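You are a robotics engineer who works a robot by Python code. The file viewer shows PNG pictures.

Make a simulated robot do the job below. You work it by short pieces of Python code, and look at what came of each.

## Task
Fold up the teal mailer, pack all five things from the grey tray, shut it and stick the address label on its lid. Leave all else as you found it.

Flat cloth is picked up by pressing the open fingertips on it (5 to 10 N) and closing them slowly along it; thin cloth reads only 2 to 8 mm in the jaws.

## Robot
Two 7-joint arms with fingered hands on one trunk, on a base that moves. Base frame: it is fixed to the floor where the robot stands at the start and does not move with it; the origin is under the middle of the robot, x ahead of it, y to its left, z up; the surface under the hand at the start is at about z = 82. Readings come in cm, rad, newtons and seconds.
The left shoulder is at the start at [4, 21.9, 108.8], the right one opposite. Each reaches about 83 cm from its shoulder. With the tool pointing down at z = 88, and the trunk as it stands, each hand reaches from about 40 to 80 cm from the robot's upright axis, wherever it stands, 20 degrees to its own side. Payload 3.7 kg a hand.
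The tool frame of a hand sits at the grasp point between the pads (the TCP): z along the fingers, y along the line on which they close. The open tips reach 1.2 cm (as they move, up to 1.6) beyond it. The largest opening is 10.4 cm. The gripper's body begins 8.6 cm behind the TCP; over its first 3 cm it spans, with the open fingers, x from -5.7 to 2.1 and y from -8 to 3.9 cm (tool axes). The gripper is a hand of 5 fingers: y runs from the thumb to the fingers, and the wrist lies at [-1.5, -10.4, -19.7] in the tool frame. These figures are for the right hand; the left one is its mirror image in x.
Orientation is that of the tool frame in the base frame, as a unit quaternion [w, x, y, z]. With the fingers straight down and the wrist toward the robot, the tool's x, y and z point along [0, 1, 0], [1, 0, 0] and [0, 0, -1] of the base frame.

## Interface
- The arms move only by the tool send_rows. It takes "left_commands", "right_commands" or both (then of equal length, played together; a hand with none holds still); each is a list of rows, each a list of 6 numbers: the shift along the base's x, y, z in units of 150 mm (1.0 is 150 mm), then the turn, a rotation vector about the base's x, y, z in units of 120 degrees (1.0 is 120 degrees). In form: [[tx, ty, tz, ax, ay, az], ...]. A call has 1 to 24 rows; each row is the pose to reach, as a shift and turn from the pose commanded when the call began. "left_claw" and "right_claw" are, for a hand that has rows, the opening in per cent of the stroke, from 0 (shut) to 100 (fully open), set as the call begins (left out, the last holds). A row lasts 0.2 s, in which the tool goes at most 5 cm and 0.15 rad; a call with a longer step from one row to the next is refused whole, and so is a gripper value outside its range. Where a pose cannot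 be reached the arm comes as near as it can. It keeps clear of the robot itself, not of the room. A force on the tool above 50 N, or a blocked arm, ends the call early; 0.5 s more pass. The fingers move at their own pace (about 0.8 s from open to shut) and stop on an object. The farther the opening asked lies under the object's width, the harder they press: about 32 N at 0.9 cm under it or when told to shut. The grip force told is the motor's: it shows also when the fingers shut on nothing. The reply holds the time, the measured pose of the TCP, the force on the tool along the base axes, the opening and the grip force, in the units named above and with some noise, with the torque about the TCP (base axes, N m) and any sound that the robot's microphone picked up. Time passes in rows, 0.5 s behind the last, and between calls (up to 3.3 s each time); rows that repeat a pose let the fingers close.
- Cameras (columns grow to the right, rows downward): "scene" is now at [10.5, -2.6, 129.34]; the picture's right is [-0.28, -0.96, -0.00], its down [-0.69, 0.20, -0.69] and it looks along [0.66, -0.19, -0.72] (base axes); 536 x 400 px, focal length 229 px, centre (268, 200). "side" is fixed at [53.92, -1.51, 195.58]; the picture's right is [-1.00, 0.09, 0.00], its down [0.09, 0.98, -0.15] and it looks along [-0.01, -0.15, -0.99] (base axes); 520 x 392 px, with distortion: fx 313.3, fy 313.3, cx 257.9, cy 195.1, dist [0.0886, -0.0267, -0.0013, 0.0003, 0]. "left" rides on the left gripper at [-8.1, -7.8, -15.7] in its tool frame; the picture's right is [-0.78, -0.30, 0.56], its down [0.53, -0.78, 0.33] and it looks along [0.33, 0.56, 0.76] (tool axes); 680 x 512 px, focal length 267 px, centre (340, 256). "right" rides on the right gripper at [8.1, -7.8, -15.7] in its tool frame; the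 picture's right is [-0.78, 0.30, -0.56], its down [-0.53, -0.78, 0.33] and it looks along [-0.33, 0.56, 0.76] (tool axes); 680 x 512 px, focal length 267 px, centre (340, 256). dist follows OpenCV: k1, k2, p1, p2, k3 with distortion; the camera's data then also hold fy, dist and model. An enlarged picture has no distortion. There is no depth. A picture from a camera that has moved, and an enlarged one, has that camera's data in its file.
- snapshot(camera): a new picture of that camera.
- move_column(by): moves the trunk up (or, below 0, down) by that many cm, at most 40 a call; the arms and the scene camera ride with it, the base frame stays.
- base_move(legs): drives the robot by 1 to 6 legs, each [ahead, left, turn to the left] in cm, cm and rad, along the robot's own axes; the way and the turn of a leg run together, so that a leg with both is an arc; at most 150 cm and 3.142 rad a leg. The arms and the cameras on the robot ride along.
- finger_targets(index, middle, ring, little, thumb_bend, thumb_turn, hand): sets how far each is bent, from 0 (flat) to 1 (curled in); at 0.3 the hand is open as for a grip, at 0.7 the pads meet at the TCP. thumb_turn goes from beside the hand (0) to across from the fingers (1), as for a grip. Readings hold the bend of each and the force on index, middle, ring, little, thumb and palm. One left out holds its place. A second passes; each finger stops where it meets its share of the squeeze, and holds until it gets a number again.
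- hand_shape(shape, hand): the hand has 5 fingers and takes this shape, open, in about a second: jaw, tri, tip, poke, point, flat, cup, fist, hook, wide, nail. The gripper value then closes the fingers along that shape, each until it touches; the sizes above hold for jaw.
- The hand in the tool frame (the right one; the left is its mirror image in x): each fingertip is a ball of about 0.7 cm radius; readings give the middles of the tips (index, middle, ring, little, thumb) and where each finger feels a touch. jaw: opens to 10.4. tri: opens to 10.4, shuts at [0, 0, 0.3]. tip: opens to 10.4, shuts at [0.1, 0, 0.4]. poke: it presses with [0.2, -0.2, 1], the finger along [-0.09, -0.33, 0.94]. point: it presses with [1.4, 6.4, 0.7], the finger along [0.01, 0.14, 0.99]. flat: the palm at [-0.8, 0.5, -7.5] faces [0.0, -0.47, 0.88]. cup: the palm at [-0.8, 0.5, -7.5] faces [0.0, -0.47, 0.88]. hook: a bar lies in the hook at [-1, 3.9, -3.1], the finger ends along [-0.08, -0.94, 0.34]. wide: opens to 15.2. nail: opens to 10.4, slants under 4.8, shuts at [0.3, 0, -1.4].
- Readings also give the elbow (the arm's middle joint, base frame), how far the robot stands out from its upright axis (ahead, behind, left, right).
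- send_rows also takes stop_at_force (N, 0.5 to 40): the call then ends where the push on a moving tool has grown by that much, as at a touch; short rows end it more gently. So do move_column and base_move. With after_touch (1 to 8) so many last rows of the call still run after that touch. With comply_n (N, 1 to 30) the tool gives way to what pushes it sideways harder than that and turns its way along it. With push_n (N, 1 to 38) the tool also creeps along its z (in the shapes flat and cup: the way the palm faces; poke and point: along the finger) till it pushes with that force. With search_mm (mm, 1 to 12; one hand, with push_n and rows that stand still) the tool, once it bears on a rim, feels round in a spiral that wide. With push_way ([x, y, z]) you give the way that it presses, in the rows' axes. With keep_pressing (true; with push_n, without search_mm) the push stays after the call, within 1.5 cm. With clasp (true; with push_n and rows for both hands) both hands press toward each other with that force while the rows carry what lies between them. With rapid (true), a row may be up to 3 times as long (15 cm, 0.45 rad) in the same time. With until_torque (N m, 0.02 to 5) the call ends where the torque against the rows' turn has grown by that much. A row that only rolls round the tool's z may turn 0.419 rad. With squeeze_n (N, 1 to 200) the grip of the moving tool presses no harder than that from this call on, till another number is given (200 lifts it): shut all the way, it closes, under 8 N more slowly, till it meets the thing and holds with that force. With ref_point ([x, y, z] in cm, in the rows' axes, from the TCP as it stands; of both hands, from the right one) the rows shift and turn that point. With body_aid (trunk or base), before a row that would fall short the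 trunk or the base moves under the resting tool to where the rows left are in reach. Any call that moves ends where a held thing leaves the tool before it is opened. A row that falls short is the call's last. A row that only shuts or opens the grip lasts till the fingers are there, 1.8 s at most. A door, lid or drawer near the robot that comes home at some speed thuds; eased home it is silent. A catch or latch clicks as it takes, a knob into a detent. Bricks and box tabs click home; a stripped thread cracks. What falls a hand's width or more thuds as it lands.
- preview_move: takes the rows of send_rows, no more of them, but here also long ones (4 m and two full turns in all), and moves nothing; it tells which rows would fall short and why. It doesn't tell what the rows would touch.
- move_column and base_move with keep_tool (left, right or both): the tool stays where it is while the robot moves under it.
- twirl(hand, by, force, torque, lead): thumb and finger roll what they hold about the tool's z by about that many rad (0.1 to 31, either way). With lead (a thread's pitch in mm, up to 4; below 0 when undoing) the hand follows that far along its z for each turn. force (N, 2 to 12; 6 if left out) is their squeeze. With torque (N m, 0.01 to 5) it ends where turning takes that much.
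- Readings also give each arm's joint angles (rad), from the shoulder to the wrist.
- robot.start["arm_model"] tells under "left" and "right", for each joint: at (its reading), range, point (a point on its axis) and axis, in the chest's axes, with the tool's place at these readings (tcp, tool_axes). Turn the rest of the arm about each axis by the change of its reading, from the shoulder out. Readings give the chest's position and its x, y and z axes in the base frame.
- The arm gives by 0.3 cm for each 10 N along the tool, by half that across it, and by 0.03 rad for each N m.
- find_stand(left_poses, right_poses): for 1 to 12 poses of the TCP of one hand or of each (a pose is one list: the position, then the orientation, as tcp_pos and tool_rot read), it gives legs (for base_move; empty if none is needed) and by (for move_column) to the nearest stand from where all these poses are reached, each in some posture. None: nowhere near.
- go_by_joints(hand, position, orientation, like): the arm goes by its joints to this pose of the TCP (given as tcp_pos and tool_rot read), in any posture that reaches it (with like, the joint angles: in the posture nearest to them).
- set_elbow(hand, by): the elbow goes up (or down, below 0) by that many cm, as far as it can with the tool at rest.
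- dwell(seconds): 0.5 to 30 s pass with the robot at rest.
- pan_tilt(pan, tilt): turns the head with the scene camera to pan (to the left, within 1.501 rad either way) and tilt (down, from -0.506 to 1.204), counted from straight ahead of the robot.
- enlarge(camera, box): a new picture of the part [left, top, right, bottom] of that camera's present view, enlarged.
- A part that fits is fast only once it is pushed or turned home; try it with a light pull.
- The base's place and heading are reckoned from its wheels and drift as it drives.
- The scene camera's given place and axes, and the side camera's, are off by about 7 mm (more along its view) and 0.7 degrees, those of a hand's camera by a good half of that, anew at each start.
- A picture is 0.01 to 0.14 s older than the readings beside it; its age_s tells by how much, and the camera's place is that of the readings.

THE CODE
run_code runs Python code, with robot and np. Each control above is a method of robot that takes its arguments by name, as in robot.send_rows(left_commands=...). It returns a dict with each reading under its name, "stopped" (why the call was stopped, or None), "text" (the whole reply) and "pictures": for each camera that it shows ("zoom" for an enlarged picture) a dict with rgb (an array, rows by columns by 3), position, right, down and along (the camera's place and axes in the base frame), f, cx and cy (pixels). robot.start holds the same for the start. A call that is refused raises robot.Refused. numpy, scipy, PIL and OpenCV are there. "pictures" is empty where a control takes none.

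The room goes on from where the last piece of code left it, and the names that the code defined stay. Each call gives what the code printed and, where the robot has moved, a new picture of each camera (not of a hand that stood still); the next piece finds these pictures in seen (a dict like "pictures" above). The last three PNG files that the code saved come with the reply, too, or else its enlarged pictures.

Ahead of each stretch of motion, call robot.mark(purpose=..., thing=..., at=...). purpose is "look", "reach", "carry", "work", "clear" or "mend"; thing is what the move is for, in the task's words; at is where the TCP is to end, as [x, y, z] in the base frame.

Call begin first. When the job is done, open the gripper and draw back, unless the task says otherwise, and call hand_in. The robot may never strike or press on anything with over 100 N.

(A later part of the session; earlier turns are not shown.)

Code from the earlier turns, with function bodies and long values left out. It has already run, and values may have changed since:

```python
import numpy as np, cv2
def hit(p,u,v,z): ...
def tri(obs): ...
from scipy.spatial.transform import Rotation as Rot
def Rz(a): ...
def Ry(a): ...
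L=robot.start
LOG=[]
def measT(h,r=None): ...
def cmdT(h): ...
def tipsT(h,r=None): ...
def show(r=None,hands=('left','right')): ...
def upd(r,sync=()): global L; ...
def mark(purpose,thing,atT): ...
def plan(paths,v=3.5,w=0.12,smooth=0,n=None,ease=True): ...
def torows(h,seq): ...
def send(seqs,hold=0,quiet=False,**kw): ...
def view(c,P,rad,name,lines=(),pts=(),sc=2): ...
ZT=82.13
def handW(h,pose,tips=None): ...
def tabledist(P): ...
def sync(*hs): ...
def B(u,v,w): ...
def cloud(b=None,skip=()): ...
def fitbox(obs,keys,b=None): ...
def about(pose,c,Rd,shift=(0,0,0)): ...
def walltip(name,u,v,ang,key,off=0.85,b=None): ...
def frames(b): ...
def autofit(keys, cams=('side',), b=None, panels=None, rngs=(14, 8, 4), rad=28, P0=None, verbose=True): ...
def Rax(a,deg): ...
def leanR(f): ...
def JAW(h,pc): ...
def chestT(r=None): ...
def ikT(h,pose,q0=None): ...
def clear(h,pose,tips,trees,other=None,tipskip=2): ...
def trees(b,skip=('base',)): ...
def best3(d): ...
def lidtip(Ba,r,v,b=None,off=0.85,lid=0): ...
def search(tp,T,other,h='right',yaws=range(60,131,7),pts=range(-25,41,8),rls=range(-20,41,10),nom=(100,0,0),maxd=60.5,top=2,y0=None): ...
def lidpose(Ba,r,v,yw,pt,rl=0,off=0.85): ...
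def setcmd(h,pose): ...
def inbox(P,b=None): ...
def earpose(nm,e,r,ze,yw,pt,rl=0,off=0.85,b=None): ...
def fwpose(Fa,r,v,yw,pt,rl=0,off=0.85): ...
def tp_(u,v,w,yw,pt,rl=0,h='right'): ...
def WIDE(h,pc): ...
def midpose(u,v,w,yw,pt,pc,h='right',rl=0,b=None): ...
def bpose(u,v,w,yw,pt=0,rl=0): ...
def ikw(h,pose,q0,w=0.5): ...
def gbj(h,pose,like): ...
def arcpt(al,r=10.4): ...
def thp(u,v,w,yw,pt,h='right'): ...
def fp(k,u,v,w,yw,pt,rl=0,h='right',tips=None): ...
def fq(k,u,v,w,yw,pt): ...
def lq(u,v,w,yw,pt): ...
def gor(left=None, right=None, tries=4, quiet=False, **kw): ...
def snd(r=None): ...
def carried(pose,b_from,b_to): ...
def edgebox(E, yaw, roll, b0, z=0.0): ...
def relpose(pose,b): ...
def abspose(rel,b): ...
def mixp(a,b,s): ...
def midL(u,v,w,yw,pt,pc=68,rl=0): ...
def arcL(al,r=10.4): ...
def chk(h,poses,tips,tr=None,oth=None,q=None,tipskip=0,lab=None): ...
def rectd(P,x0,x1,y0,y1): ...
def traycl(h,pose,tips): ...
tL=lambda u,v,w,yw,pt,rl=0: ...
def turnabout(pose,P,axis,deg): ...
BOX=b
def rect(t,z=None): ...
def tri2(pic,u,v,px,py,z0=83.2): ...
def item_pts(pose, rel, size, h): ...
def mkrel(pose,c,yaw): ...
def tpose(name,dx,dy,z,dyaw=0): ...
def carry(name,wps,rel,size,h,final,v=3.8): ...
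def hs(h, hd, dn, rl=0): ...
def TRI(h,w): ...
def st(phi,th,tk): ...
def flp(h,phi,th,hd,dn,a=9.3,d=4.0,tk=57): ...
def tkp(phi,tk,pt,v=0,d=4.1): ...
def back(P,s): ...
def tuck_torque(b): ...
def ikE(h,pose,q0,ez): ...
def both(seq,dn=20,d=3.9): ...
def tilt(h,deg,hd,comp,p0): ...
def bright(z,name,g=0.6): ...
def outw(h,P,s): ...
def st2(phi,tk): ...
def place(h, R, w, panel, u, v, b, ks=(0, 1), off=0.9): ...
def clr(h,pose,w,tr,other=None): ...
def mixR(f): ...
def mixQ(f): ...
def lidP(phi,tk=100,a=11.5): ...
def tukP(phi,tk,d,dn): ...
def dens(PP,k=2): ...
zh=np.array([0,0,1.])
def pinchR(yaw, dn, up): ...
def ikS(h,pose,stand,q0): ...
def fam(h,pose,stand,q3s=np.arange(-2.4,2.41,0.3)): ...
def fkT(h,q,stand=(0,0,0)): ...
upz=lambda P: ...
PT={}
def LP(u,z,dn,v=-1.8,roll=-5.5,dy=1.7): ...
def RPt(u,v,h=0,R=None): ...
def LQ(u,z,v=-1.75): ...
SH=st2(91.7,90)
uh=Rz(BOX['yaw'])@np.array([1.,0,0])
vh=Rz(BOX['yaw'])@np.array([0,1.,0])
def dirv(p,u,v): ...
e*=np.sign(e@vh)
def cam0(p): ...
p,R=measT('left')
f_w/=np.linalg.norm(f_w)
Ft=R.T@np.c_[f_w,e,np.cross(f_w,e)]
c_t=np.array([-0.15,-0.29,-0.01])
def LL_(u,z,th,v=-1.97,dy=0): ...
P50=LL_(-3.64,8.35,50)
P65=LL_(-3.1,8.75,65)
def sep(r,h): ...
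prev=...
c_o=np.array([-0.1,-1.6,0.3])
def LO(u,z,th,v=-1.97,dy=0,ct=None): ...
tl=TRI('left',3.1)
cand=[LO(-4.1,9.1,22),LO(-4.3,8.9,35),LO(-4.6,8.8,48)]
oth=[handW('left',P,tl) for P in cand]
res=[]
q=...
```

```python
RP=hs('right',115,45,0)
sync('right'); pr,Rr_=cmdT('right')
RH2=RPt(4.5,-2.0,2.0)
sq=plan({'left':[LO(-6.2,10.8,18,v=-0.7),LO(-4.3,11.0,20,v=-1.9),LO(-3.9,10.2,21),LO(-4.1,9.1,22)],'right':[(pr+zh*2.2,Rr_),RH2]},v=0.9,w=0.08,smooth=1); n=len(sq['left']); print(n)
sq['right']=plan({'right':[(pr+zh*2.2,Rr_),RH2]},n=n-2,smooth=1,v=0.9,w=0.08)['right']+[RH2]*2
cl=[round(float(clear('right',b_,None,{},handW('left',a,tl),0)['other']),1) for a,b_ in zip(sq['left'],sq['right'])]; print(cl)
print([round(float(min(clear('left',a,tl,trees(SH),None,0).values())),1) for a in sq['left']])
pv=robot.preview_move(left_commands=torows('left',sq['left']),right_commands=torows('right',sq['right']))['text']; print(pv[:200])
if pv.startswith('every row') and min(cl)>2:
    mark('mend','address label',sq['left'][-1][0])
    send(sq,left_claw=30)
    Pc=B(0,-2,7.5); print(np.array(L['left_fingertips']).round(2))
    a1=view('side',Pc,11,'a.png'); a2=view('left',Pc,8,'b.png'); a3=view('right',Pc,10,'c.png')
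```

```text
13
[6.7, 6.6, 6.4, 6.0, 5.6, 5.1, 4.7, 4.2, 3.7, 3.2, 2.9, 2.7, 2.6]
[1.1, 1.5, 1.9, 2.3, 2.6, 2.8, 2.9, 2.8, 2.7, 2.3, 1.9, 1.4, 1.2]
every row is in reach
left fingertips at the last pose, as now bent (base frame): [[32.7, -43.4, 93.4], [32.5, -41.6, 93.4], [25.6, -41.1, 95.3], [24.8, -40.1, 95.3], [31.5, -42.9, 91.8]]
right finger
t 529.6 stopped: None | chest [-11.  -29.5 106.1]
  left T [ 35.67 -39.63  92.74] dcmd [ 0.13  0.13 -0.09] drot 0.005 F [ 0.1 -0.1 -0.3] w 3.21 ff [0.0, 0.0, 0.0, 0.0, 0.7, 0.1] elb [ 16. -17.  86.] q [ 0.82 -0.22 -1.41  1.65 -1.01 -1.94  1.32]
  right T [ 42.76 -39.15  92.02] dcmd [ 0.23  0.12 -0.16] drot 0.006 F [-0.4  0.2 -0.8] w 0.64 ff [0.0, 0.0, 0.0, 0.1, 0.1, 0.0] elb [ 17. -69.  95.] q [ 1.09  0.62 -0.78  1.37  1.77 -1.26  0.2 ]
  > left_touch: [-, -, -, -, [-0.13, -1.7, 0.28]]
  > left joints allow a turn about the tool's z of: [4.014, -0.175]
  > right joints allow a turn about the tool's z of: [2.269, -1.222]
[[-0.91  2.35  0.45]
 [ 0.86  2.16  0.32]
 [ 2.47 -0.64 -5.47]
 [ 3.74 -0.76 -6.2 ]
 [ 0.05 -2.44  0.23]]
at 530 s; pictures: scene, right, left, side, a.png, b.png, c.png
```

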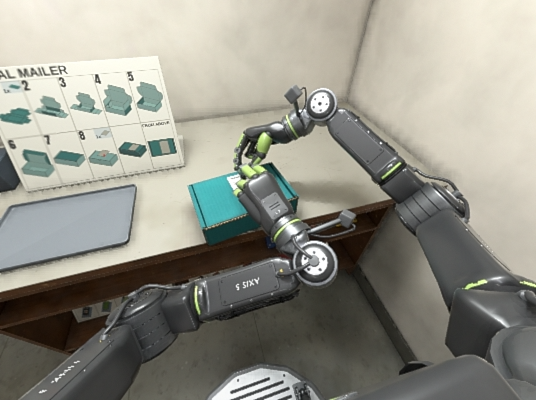

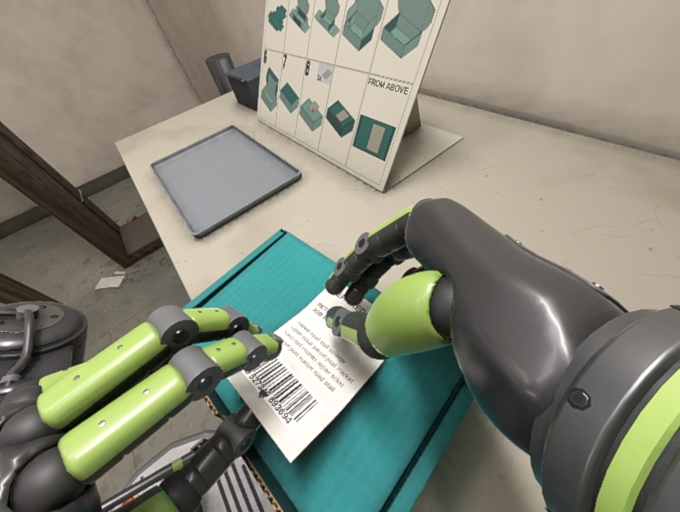

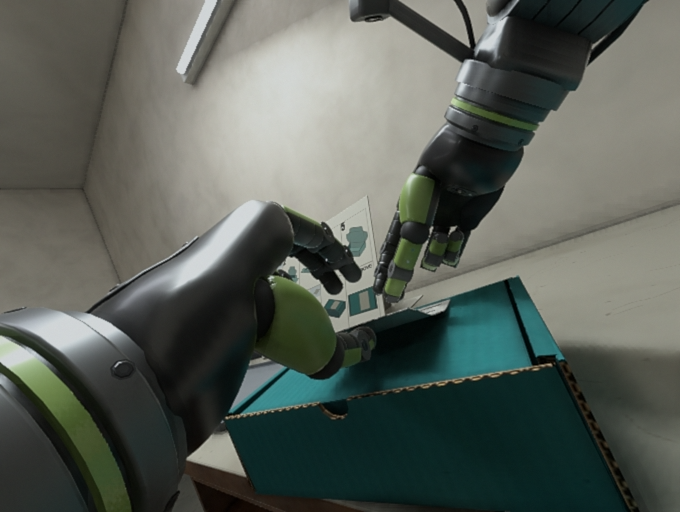

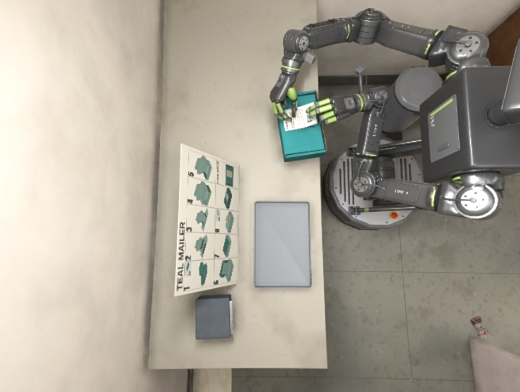

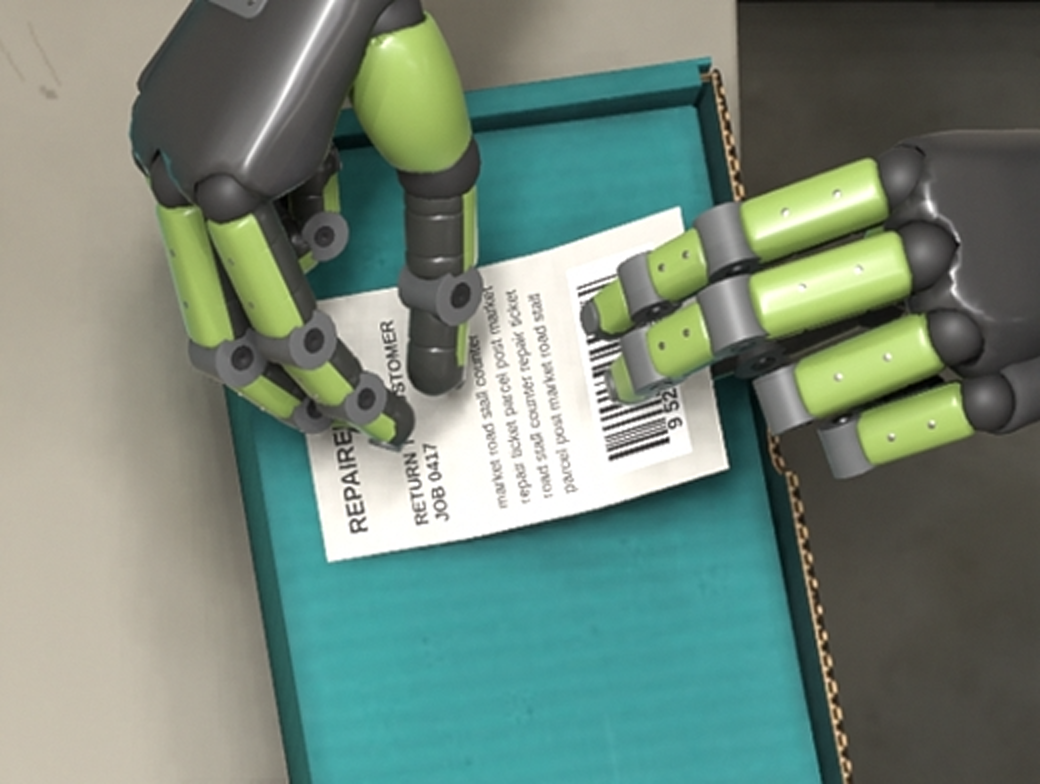

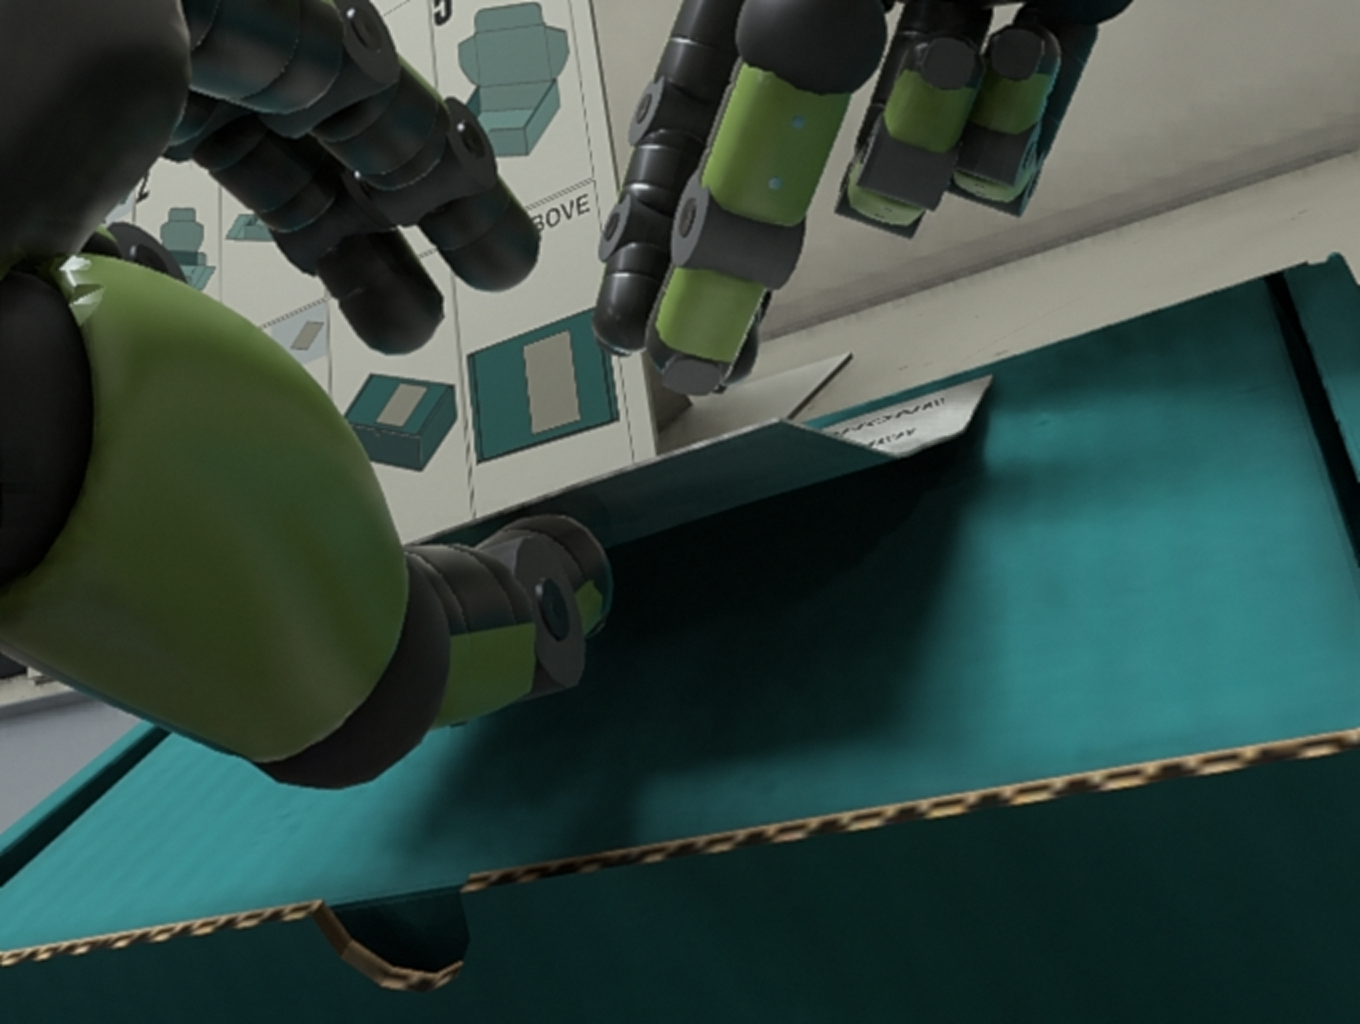

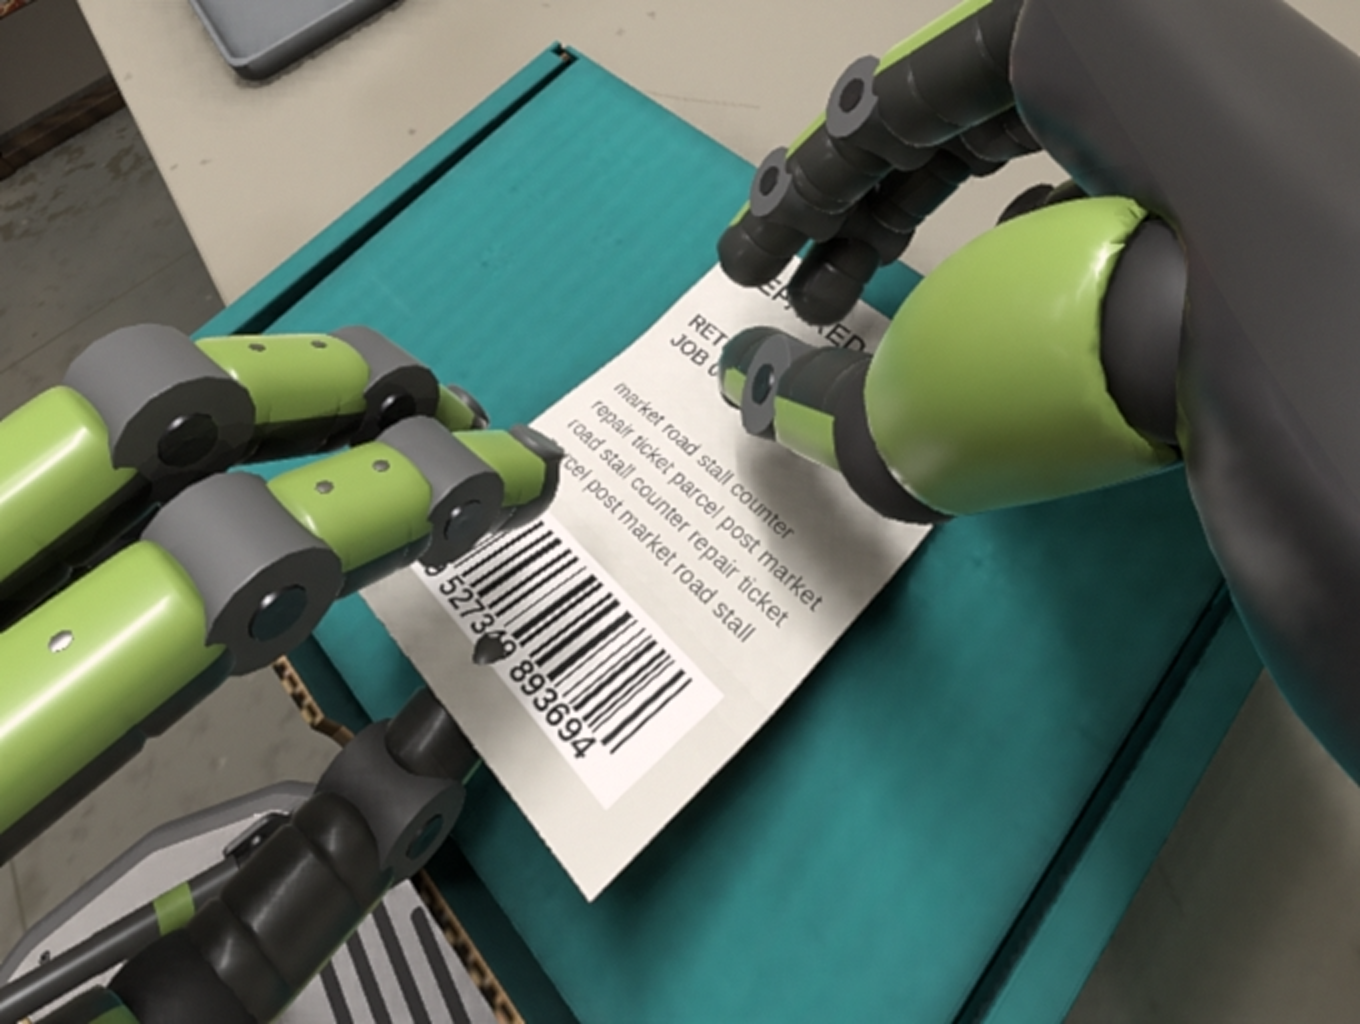

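```python
print('side far',[inbox(hit(a1,*q,ZT+6.36)).round(2) for q in [(327,562),(430,549),(320,300),(400,287)]])
print('lid',[inbox(hit(a1,*q,ZT+z)).round(2) for q,z in [((696,106),5.9),((262,620),6.35)]])
for nm,obs in [('nearR',[(a1,680,206),(a2,787,423),(a3,590,902)]),('hingeR',[(a1,557,246),(a2,905,460),(a3,770,712)])]:
    P,res=tri(obs); print(nm,inbox(P).round(2),res); PT[nm]=P
for z in (9.3,9.6,9.9): P=hit(a1,729,469,ZT+z); print('nearL',inbox(P).round(2),np.linalg.norm(P-PT['nearR']).round(2))
p,R=measT('left'); print('contact',inbox(p+R@np.array([-0.13,-1.7,0.28])).round(2),'thumb',inbox(tipsT('left')[4]).round(2))
```

```text
side far [array([6.  , 1.71, 6.27]), array([3.07, 1.76, 6.27]), array([ 4.95, -5.99,  6.27]), array([ 2.64, -6.04,  6.27])]
lid [array([ -6.76, -10.41,   5.81]), array([8.08, 3.12, 6.26])]
nearR [-4.79 -5.87  9.44] [0.07, 0.11, 0.13]
hingeR [-1.48 -5.91  7.75] [0.18, 0.16, 0.24]
nearL [-4.93  1.72  9.21] 7.6
nearL [-4.86  1.83  9.51] 7.7
nearL [-4.78  1.94  9.81] 7.82
contact [-4.02 -1.91  8.95] thumb [-4.44 -1.88  8.31]
at 530 s; pictures: none, as the robot has not moved
```

```python
P0=cmdT('left'); H2=B(2.19,-2,6.3+0.0); H1=B(-1.4,-2,7.75+0.03)
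print(np.linalg.norm(H1-H2), np.degrees(np.arctan2(H1[2]-H2[2],(H2-H1)@uh)))
a0=np.arctan2(H1[2]-H2[2],(H2-H1)@uh); Lm=np.linalg.norm(H1-H2)
def peelP(dth,a_deg,pull=0):
    a=np.radians(a_deg); Hn=H2+(Lm+pull)*(-np.cos(a)*uh+np.sin(a)*zh)
    p,R=turnabout(P0,H1,vh,dth); return (p+Hn-H1,R)
for dmax in (16,22,28,34):
    W=[peelP(dmax*s,np.degrees(a0)*(1-s)+2*s) for s in np.linspace(0,1,7)[1:]]+[peelP(dmax,2,1.5),peelP(dmax,2,3)]
    print(dmax,robot.preview_move(left_commands=torows('left',W))['text'].split('\n')[0][:330])
    print('   ',best3(clear('left',W[5],None,trees(SH),None,0)),best3(clear('left',W[6],None,trees(SH),None,0)),best3(clear('left',W[7],None,trees(SH),None,0)),clear('right',RPt(4.3,-2,0),None,{},handW('left',W[5]),0)['other'].round(1))
```

```text
3.8831044281605376 22.404212279641595
16 left hand would fall short: row 8 (row 8: the arm would meet the robot's body; short by 1.2 cm and 0.0 rad; the last pose is in reach with the trunk moved by 5.0 cm; with body_aid the robot looks for a place from which the rows are in reach)
    lid 1.2, F 1.3, tuck 1.4 F 0.9, tuck 1.3, lid 1.3 F 1.0, lid 1.6, tuck 1.6 1.9
22 left hand would fall short: row 7, 8 (row 7: the arm would meet the robot's body; short by 0.9 cm and 0.0 rad; the last pose is in reach with the trunk moved by -5.0 cm; with body_aid the robot looks for a place from which the rows are in reach)
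    lid 1.5, F 1.8, tuck 1.9 F 1.4, lid 1.6, tuck 1.6 F 1.3, lid 1.8, tuck 1.8 1.5
28 left hand would fall short: row 6, 7, 8 (row 6: the arm would meet the robot's body; short by 0.2 cm and 0.052 rad; the last pose is in reach with the trunk moved by -5.0 cm; with body_aid the robot looks for a place from which the rows are in reach)
    lid 1.8, F 2.3, tuck 2.3 F 1.8, lid 1.9, tuck 2.0 F 1.6, lid 2.0, tuck 2.0 1.2
34 left hand would fall short: row 5, 6, 7, 8 (row 5: the arm would meet the robot's body; short by 0.2 cm and 0.07 rad; another posture of the arm reaches the last pose; with body_aid the robot looks for a place from which the rows are in reach)
    lid 2.0, tuck 2.8, F 2.8 lid 2.1, F 2.1, tuck 2.3 F 1.8, lid 2.2, tuck 2.2 0.9
at 530 s; pictures: scene, side
```

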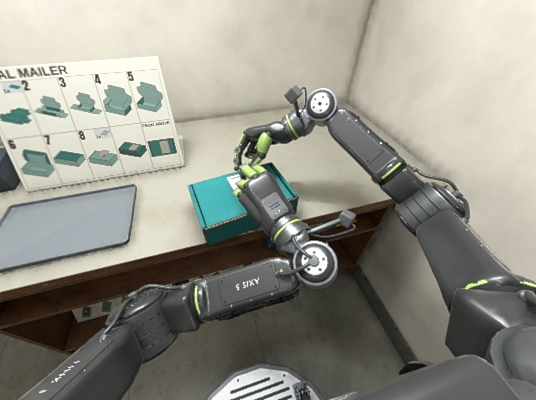

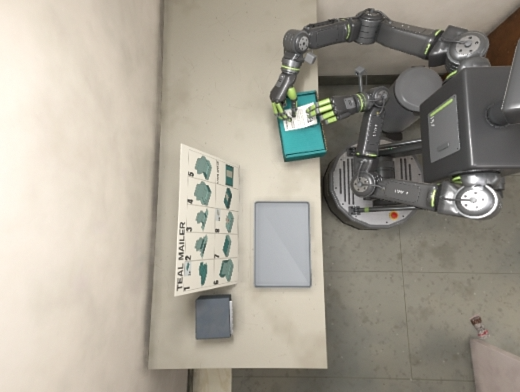

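```python
for dz in (-6,8,12,17):
  for dmax in (25,35):
    W=[P0]+[peelP(dmax*s,np.degrees(a0)*(1-s)+2*s) for s in np.linspace(0,1,7)[1:]]+[peelP(dmax,2,1.5),peelP(dmax,2,3)]
    W=[(p-zh*dz,R) for p,R in W]
    print(dz,dmax,robot.preview_move(left_commands=torows('left',W))['text'].split('\n')[0][:200])
```

```text
-6 25 left hand would fall short: row 5, 6, 7, 8, 9 (row 5: the arm would meet the robot's body; short by 0.2 cm and 0.052 rad; another posture of the arm reaches the last pose; with body_aid the robot look
-6 35 left hand would fall short: row 4, 5, 6, 7, 8, 9 (row 4: the arm would meet the robot's body; short by 0.2 cm and 0.07 rad; another posture of the arm reaches the last pose; with body_aid the robot lo
8 25 every row is in reach
8 35 left hand would fall short: row 9 (row 9: the arm would meet the robot's body; short by 0.6 cm and 0.0 rad; the last pose is in reach with the trunk moved by -5.0 cm; with body_aid the robot looks for
12 25 every row is in reach
12 35 every row is in reach
17 25 every row is in reach
17 35 every row is in reach
at 530 s; pictures: scene, side
```

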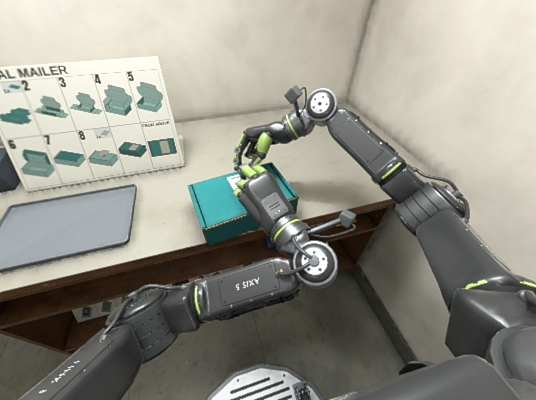

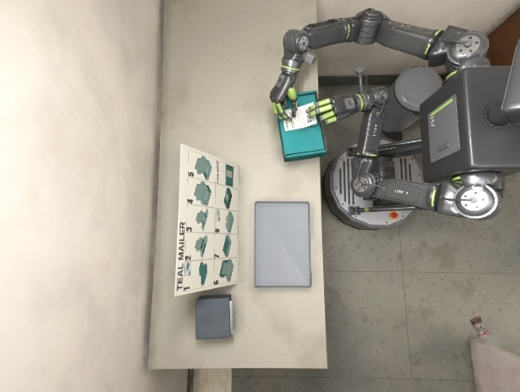

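```python
mark('mend','address label',P0[0])
r=robot.move_column(by=12,keep_tool='both'); upd(r); show(); print(r['text'][-300:])
for h in ('left','right'): print(h,(measT(h)[0]-cmdT(h)[0]).round(2))
a1=view('side',Pc,11,'a.png'); a2=view('left',Pc,8,'b.png')
```

```text
t 532.0 stopped: None | chest [-10.9 -29.6 118.1]
  left T [ 35.75 -39.75  92.5 ] dcmd [ 0.21  0.01 -0.33] drot 0.006 F [-0.1 -0.1 -0.3] w 3.18 ff [0.1, 0.1, 0.0, 0.1, 0.8, 0.0] elb [ 12. -15.  94.] q [ 0.66 -0.18 -1.53  1.4  -1.05 -1.87  1.64]
  right T [ 42.79 -39.21  91.68] dcmd [ 0.25  0.05 -0.5 ] drot 0.002 F [0.3 0.7 0.4] w 0.64 ff [0.0, 0.0, 0.0, 0.1, 0.1, 0.0] elb [ 15. -68. 102.] q [ 0.91  0.59 -0.82  1.27  1.76 -1.13 -0.03]
  > left_touch: [-, -, -, -, [-0.25, -1.64, 0.29]]
.91, 102.13]
trunk travel left (down, up): [-41.8, 5.3]
robot x, y, heading: [-13.97, -28.42, -0.097]
stands out: [62.0, 33.1, 28.0, 46.2]
chest position: [-13.57, -28.47, 118.11]
chest axes: [[0.995, -0.0995, -0.0023], [0.0995, 0.995, 0.0017], [0.0021, -0.0019, 1.0]]
head pan, tilt: [-0.284, 0.806]
left [ 0.21  0.01 -0.33]
right [ 0.25  0.05 -0.5 ]
at 532 s; pictures: scene, side, a.png, b.png
```

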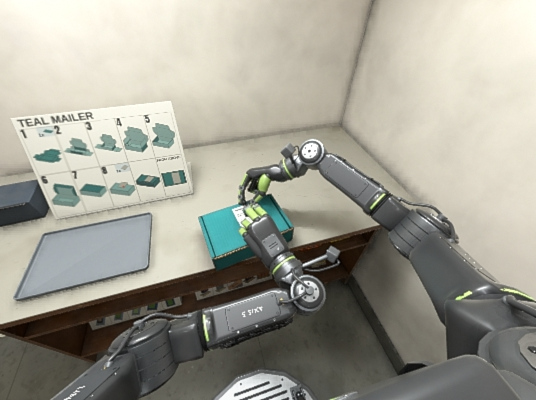

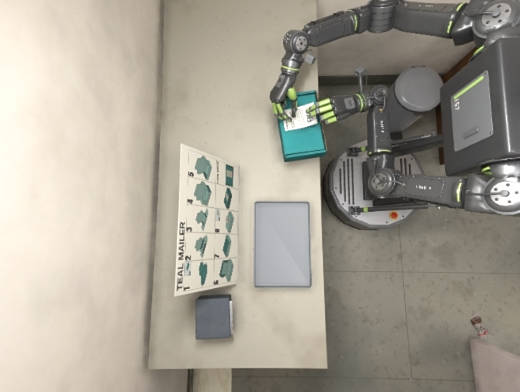

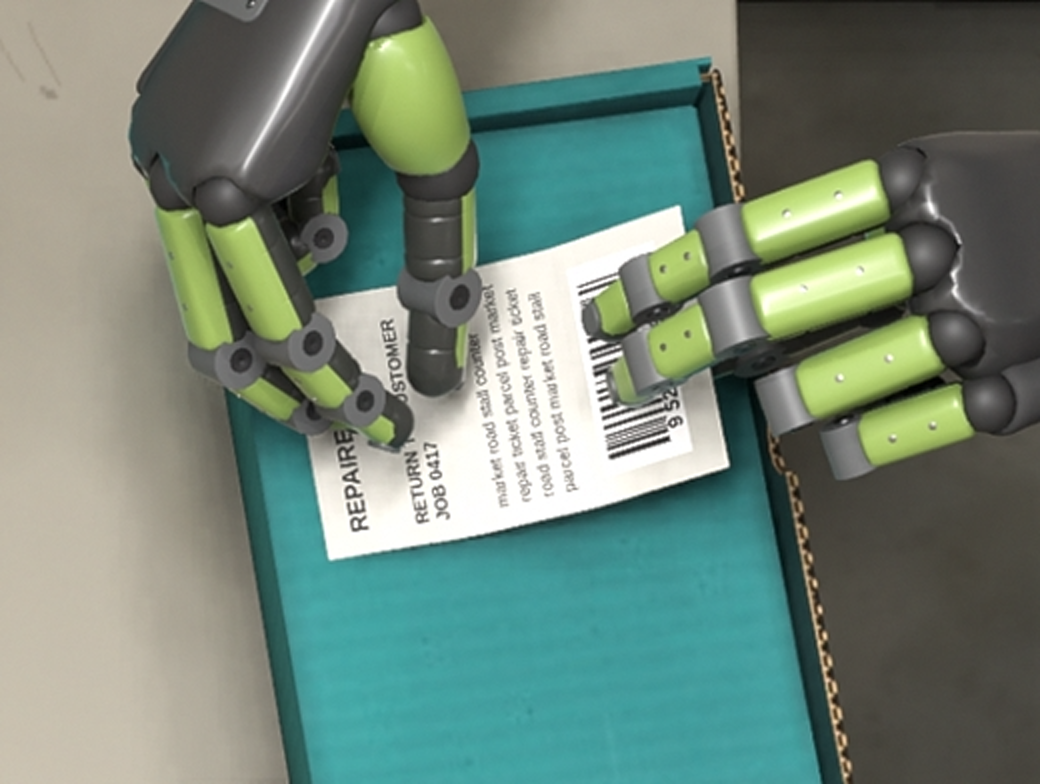

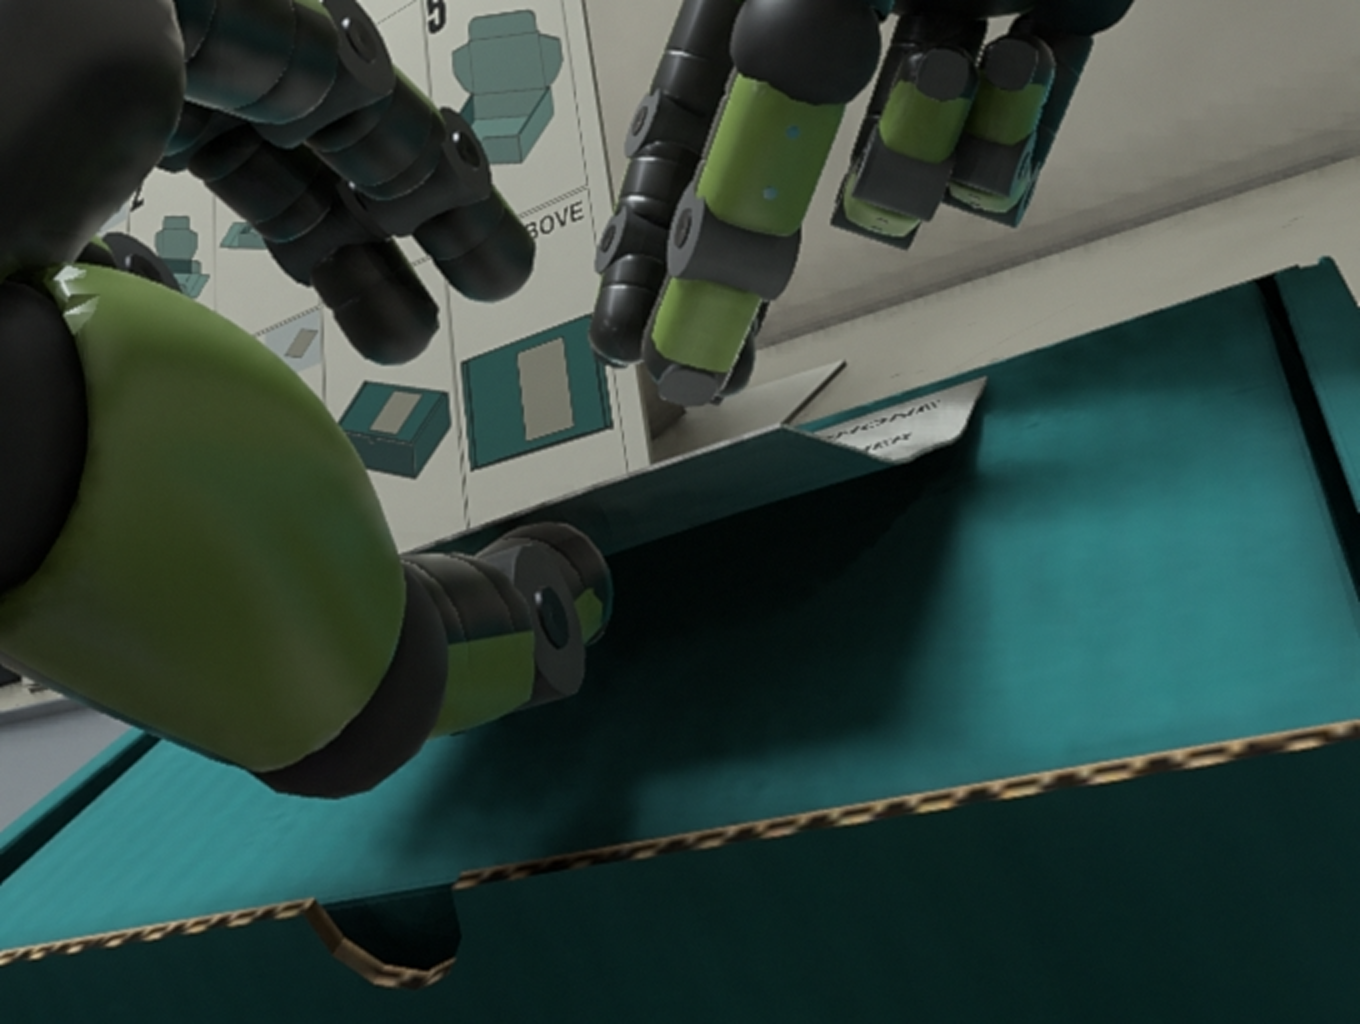

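```python
sync('left'); sync('right'); P0=cmdT('left')
H1=B(-1.4,-2,7.62); a0=np.arctan2(H1[2]-H2[2],(H2-H1)@uh); Lm=np.linalg.norm(H1-H2)
DM=26
WL=[peelP(DM*s,np.degrees(a0)*(1-s**1.5)+0.5*s**1.5,0.1*s) for s in (0.08,0.22,0.38,0.54,0.7,0.85,0.95,1.0)]
sq={'left':WL}; sq['right']=plan({'right':[RPt(4.4,-2,0.7)]},n=len(WL))['right']
cl=[round(float(clear('right',b_,None,{},handW('left',a),0)['other']),1) for a,b_ in zip(sq['left'],sq['right'])]; print(cl)
print([round(float(min(clear('left',a,None,trees(SH),None,0).values())),1) for a in sq['left']])
pv=robot.preview_move(left_commands=torows('left',sq['left']),right_commands=torows('right',sq['right']))['text']; print(pv[:100])
if pv.startswith('every row') and min(cl)>1:
    mark('mend','address label',sq['left'][-1][0])
    send(sq,stop_at_force=5)
    a1=view('side',Pc,11,'a.png'); a2=view('left',Pc,8,'b.png'); bright(a2,'b.png',0.6); a3=view('right',Pc,10,'c.png')
```

```text
[2.5, 2.3, 2.0, 1.7, 1.4, 1.1, 0.9, 0.8]
[1.0, 1.2, 1.4, 1.5, 1.5, 1.5, 1.4, 1.4]
every row is in reach
left fingertips at the last pose, as now bent (base frame): [[35.3, -42.9, 93.
at 532 s; pictures: scene, side
```

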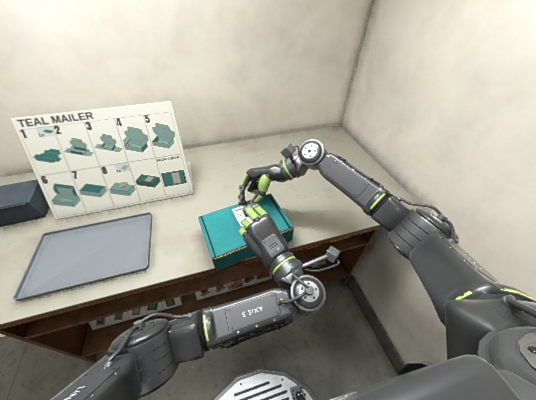

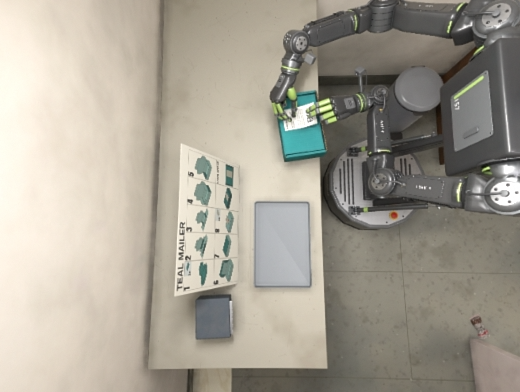

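```python
o=handW('left',WL[-1])
best=[]
for hd,dn,rl in [(115,45,0),(125,42,-5),(130,40,-5),(135,40,-5),(130,35,-5)]:
    Rr_=hs('right',hd,dn,rl); W_=np.array(L['right_fingertips'])@Rr_.T; pose=RPt(4.5,-2,0,Rr_)
    q,e_,pts,mg=ikT('right',pose); Pw,r_,nm=handW('right',pose)
    print(hd,dn,rl,clear('right',pose,None,{},o,0)['other'].round(1),round(W_[4,2]-W_[1,2],2),round(mg,2),q.round(1),{str(k):round(float((Pw[nm==k,2]-r_[nm==k]).min()-ZT),1) for k in set(nm)})
RP=hs('right',128,41,-3)
sq['right']=plan({'right':[RPt(4.5,-2,0.7)]},n=len(WL))['right']
cl=[round(float(clear('right',b_,None,{},handW('left',a),0)['other']),1) for a,b_ in zip(sq['left'],sq['right'])]; print(cl)
pv=robot.preview_move(left_commands=torows('left',sq['left']),right_commands=torows('right',sq['right']))['text']; print(pv[:100])
if pv.startswith('every row') and min(cl)>1.3:
    mark('mend','address label',sq['left'][-1][0])
    send(sq,stop_at_force=5)
    a1=view('side',Pc,11,'a.png'); a2=view('left',Pc,8,'b.png'); bright(a2,'b.png',0.6); a3=view('right',Pc,10,'c.png')
```

```text
115 45 0 1.2 0.85 0.84 [ 0.8  0.5 -0.7  1.2  1.7 -1.2 -0.1] {'little': 8.0, 'ring': 7.9, 'index': 7.6, 'thumb': 7.2, 'middle': 6.4, 'body': 9.7}
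125 42 -5 2.0 0.73 0.62 [ 1.   0.4 -0.8  0.9  1.9 -1.4 -0.4] {'little': 7.7, 'ring': 7.7, 'index': 7.7, 'thumb': 7.1, 'middle': 6.4, 'body': 9.2}
130 40 -5 2.2 0.75 0.51 [ 1.   0.4 -0.8  0.7  1.9 -1.5 -0.6] {'little': 7.5, 'ring': 7.6, 'index': 7.7, 'thumb': 7.1, 'middle': 6.4, 'body': 8.9}
135 40 -5 2.4 0.75 0.41 [ 1.1  0.3 -0.9  0.5  2.  -1.6 -0.7] {'little': 7.5, 'ring': 7.6, 'index': 7.7, 'thumb': 7.1, 'middle': 6.4, 'body': 8.9}
130 35 -5 2.3 0.77 0.44 [ 1.1  0.3 -0.8  0.5  2.  -1.6 -0.6] {'little': 7.0, 'ring': 7.2, 'index': 7.8, 'thumb': 7.1, 'middle': 6.4, 'body': 8.1}
[2.6, 2.5, 2.4, 2.3, 2.1, 1.8, 1.7, 1.6]
every row is in reach
left fingertips at the last pose, as now bent (base frame): [[35.3, -42.9, 93.
t 534.9 stopped: None | chest [-10.7 -29.5 118.2]
  left T [ 36.8  -39.34  91.89] dcmd [-0.01  0.25  0.08] drot 0.003 F [ 0.2 -1.3 -0.1] w 3.18 ff [0.1, 0.1, 0.0, 0.0, 0.5, 0.1] elb [ 15. -16.  97.] q [ 0.79 -0.18 -1.37  1.54 -0.54 -1.93  1.49]
  right T [ 42.78 -39.59  90.9 ] dcmd [0.1  0.02 0.04] drot 0.002 F [-0.1  0.3  1.3] w 0.64 ff [0.0, 0.0, 0.1, 0.0, 0.0, 0.1] elb [ 18. -63. 103.] q [ 1.    0.42 -0.8   0.87  1.9  -1.42 -0.42]
  > left_touch: [-, -, -, -, [-0.24, -1.73, 0.34]]
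  > left joints allow a turn about the tool's z of: [4.014, -0.175]
  > right joints allow a turn about the tool's z of: [2.269, -0.349]
at 535 s; pictures: scene, right, left, side, a.png, b.png, c.png
```

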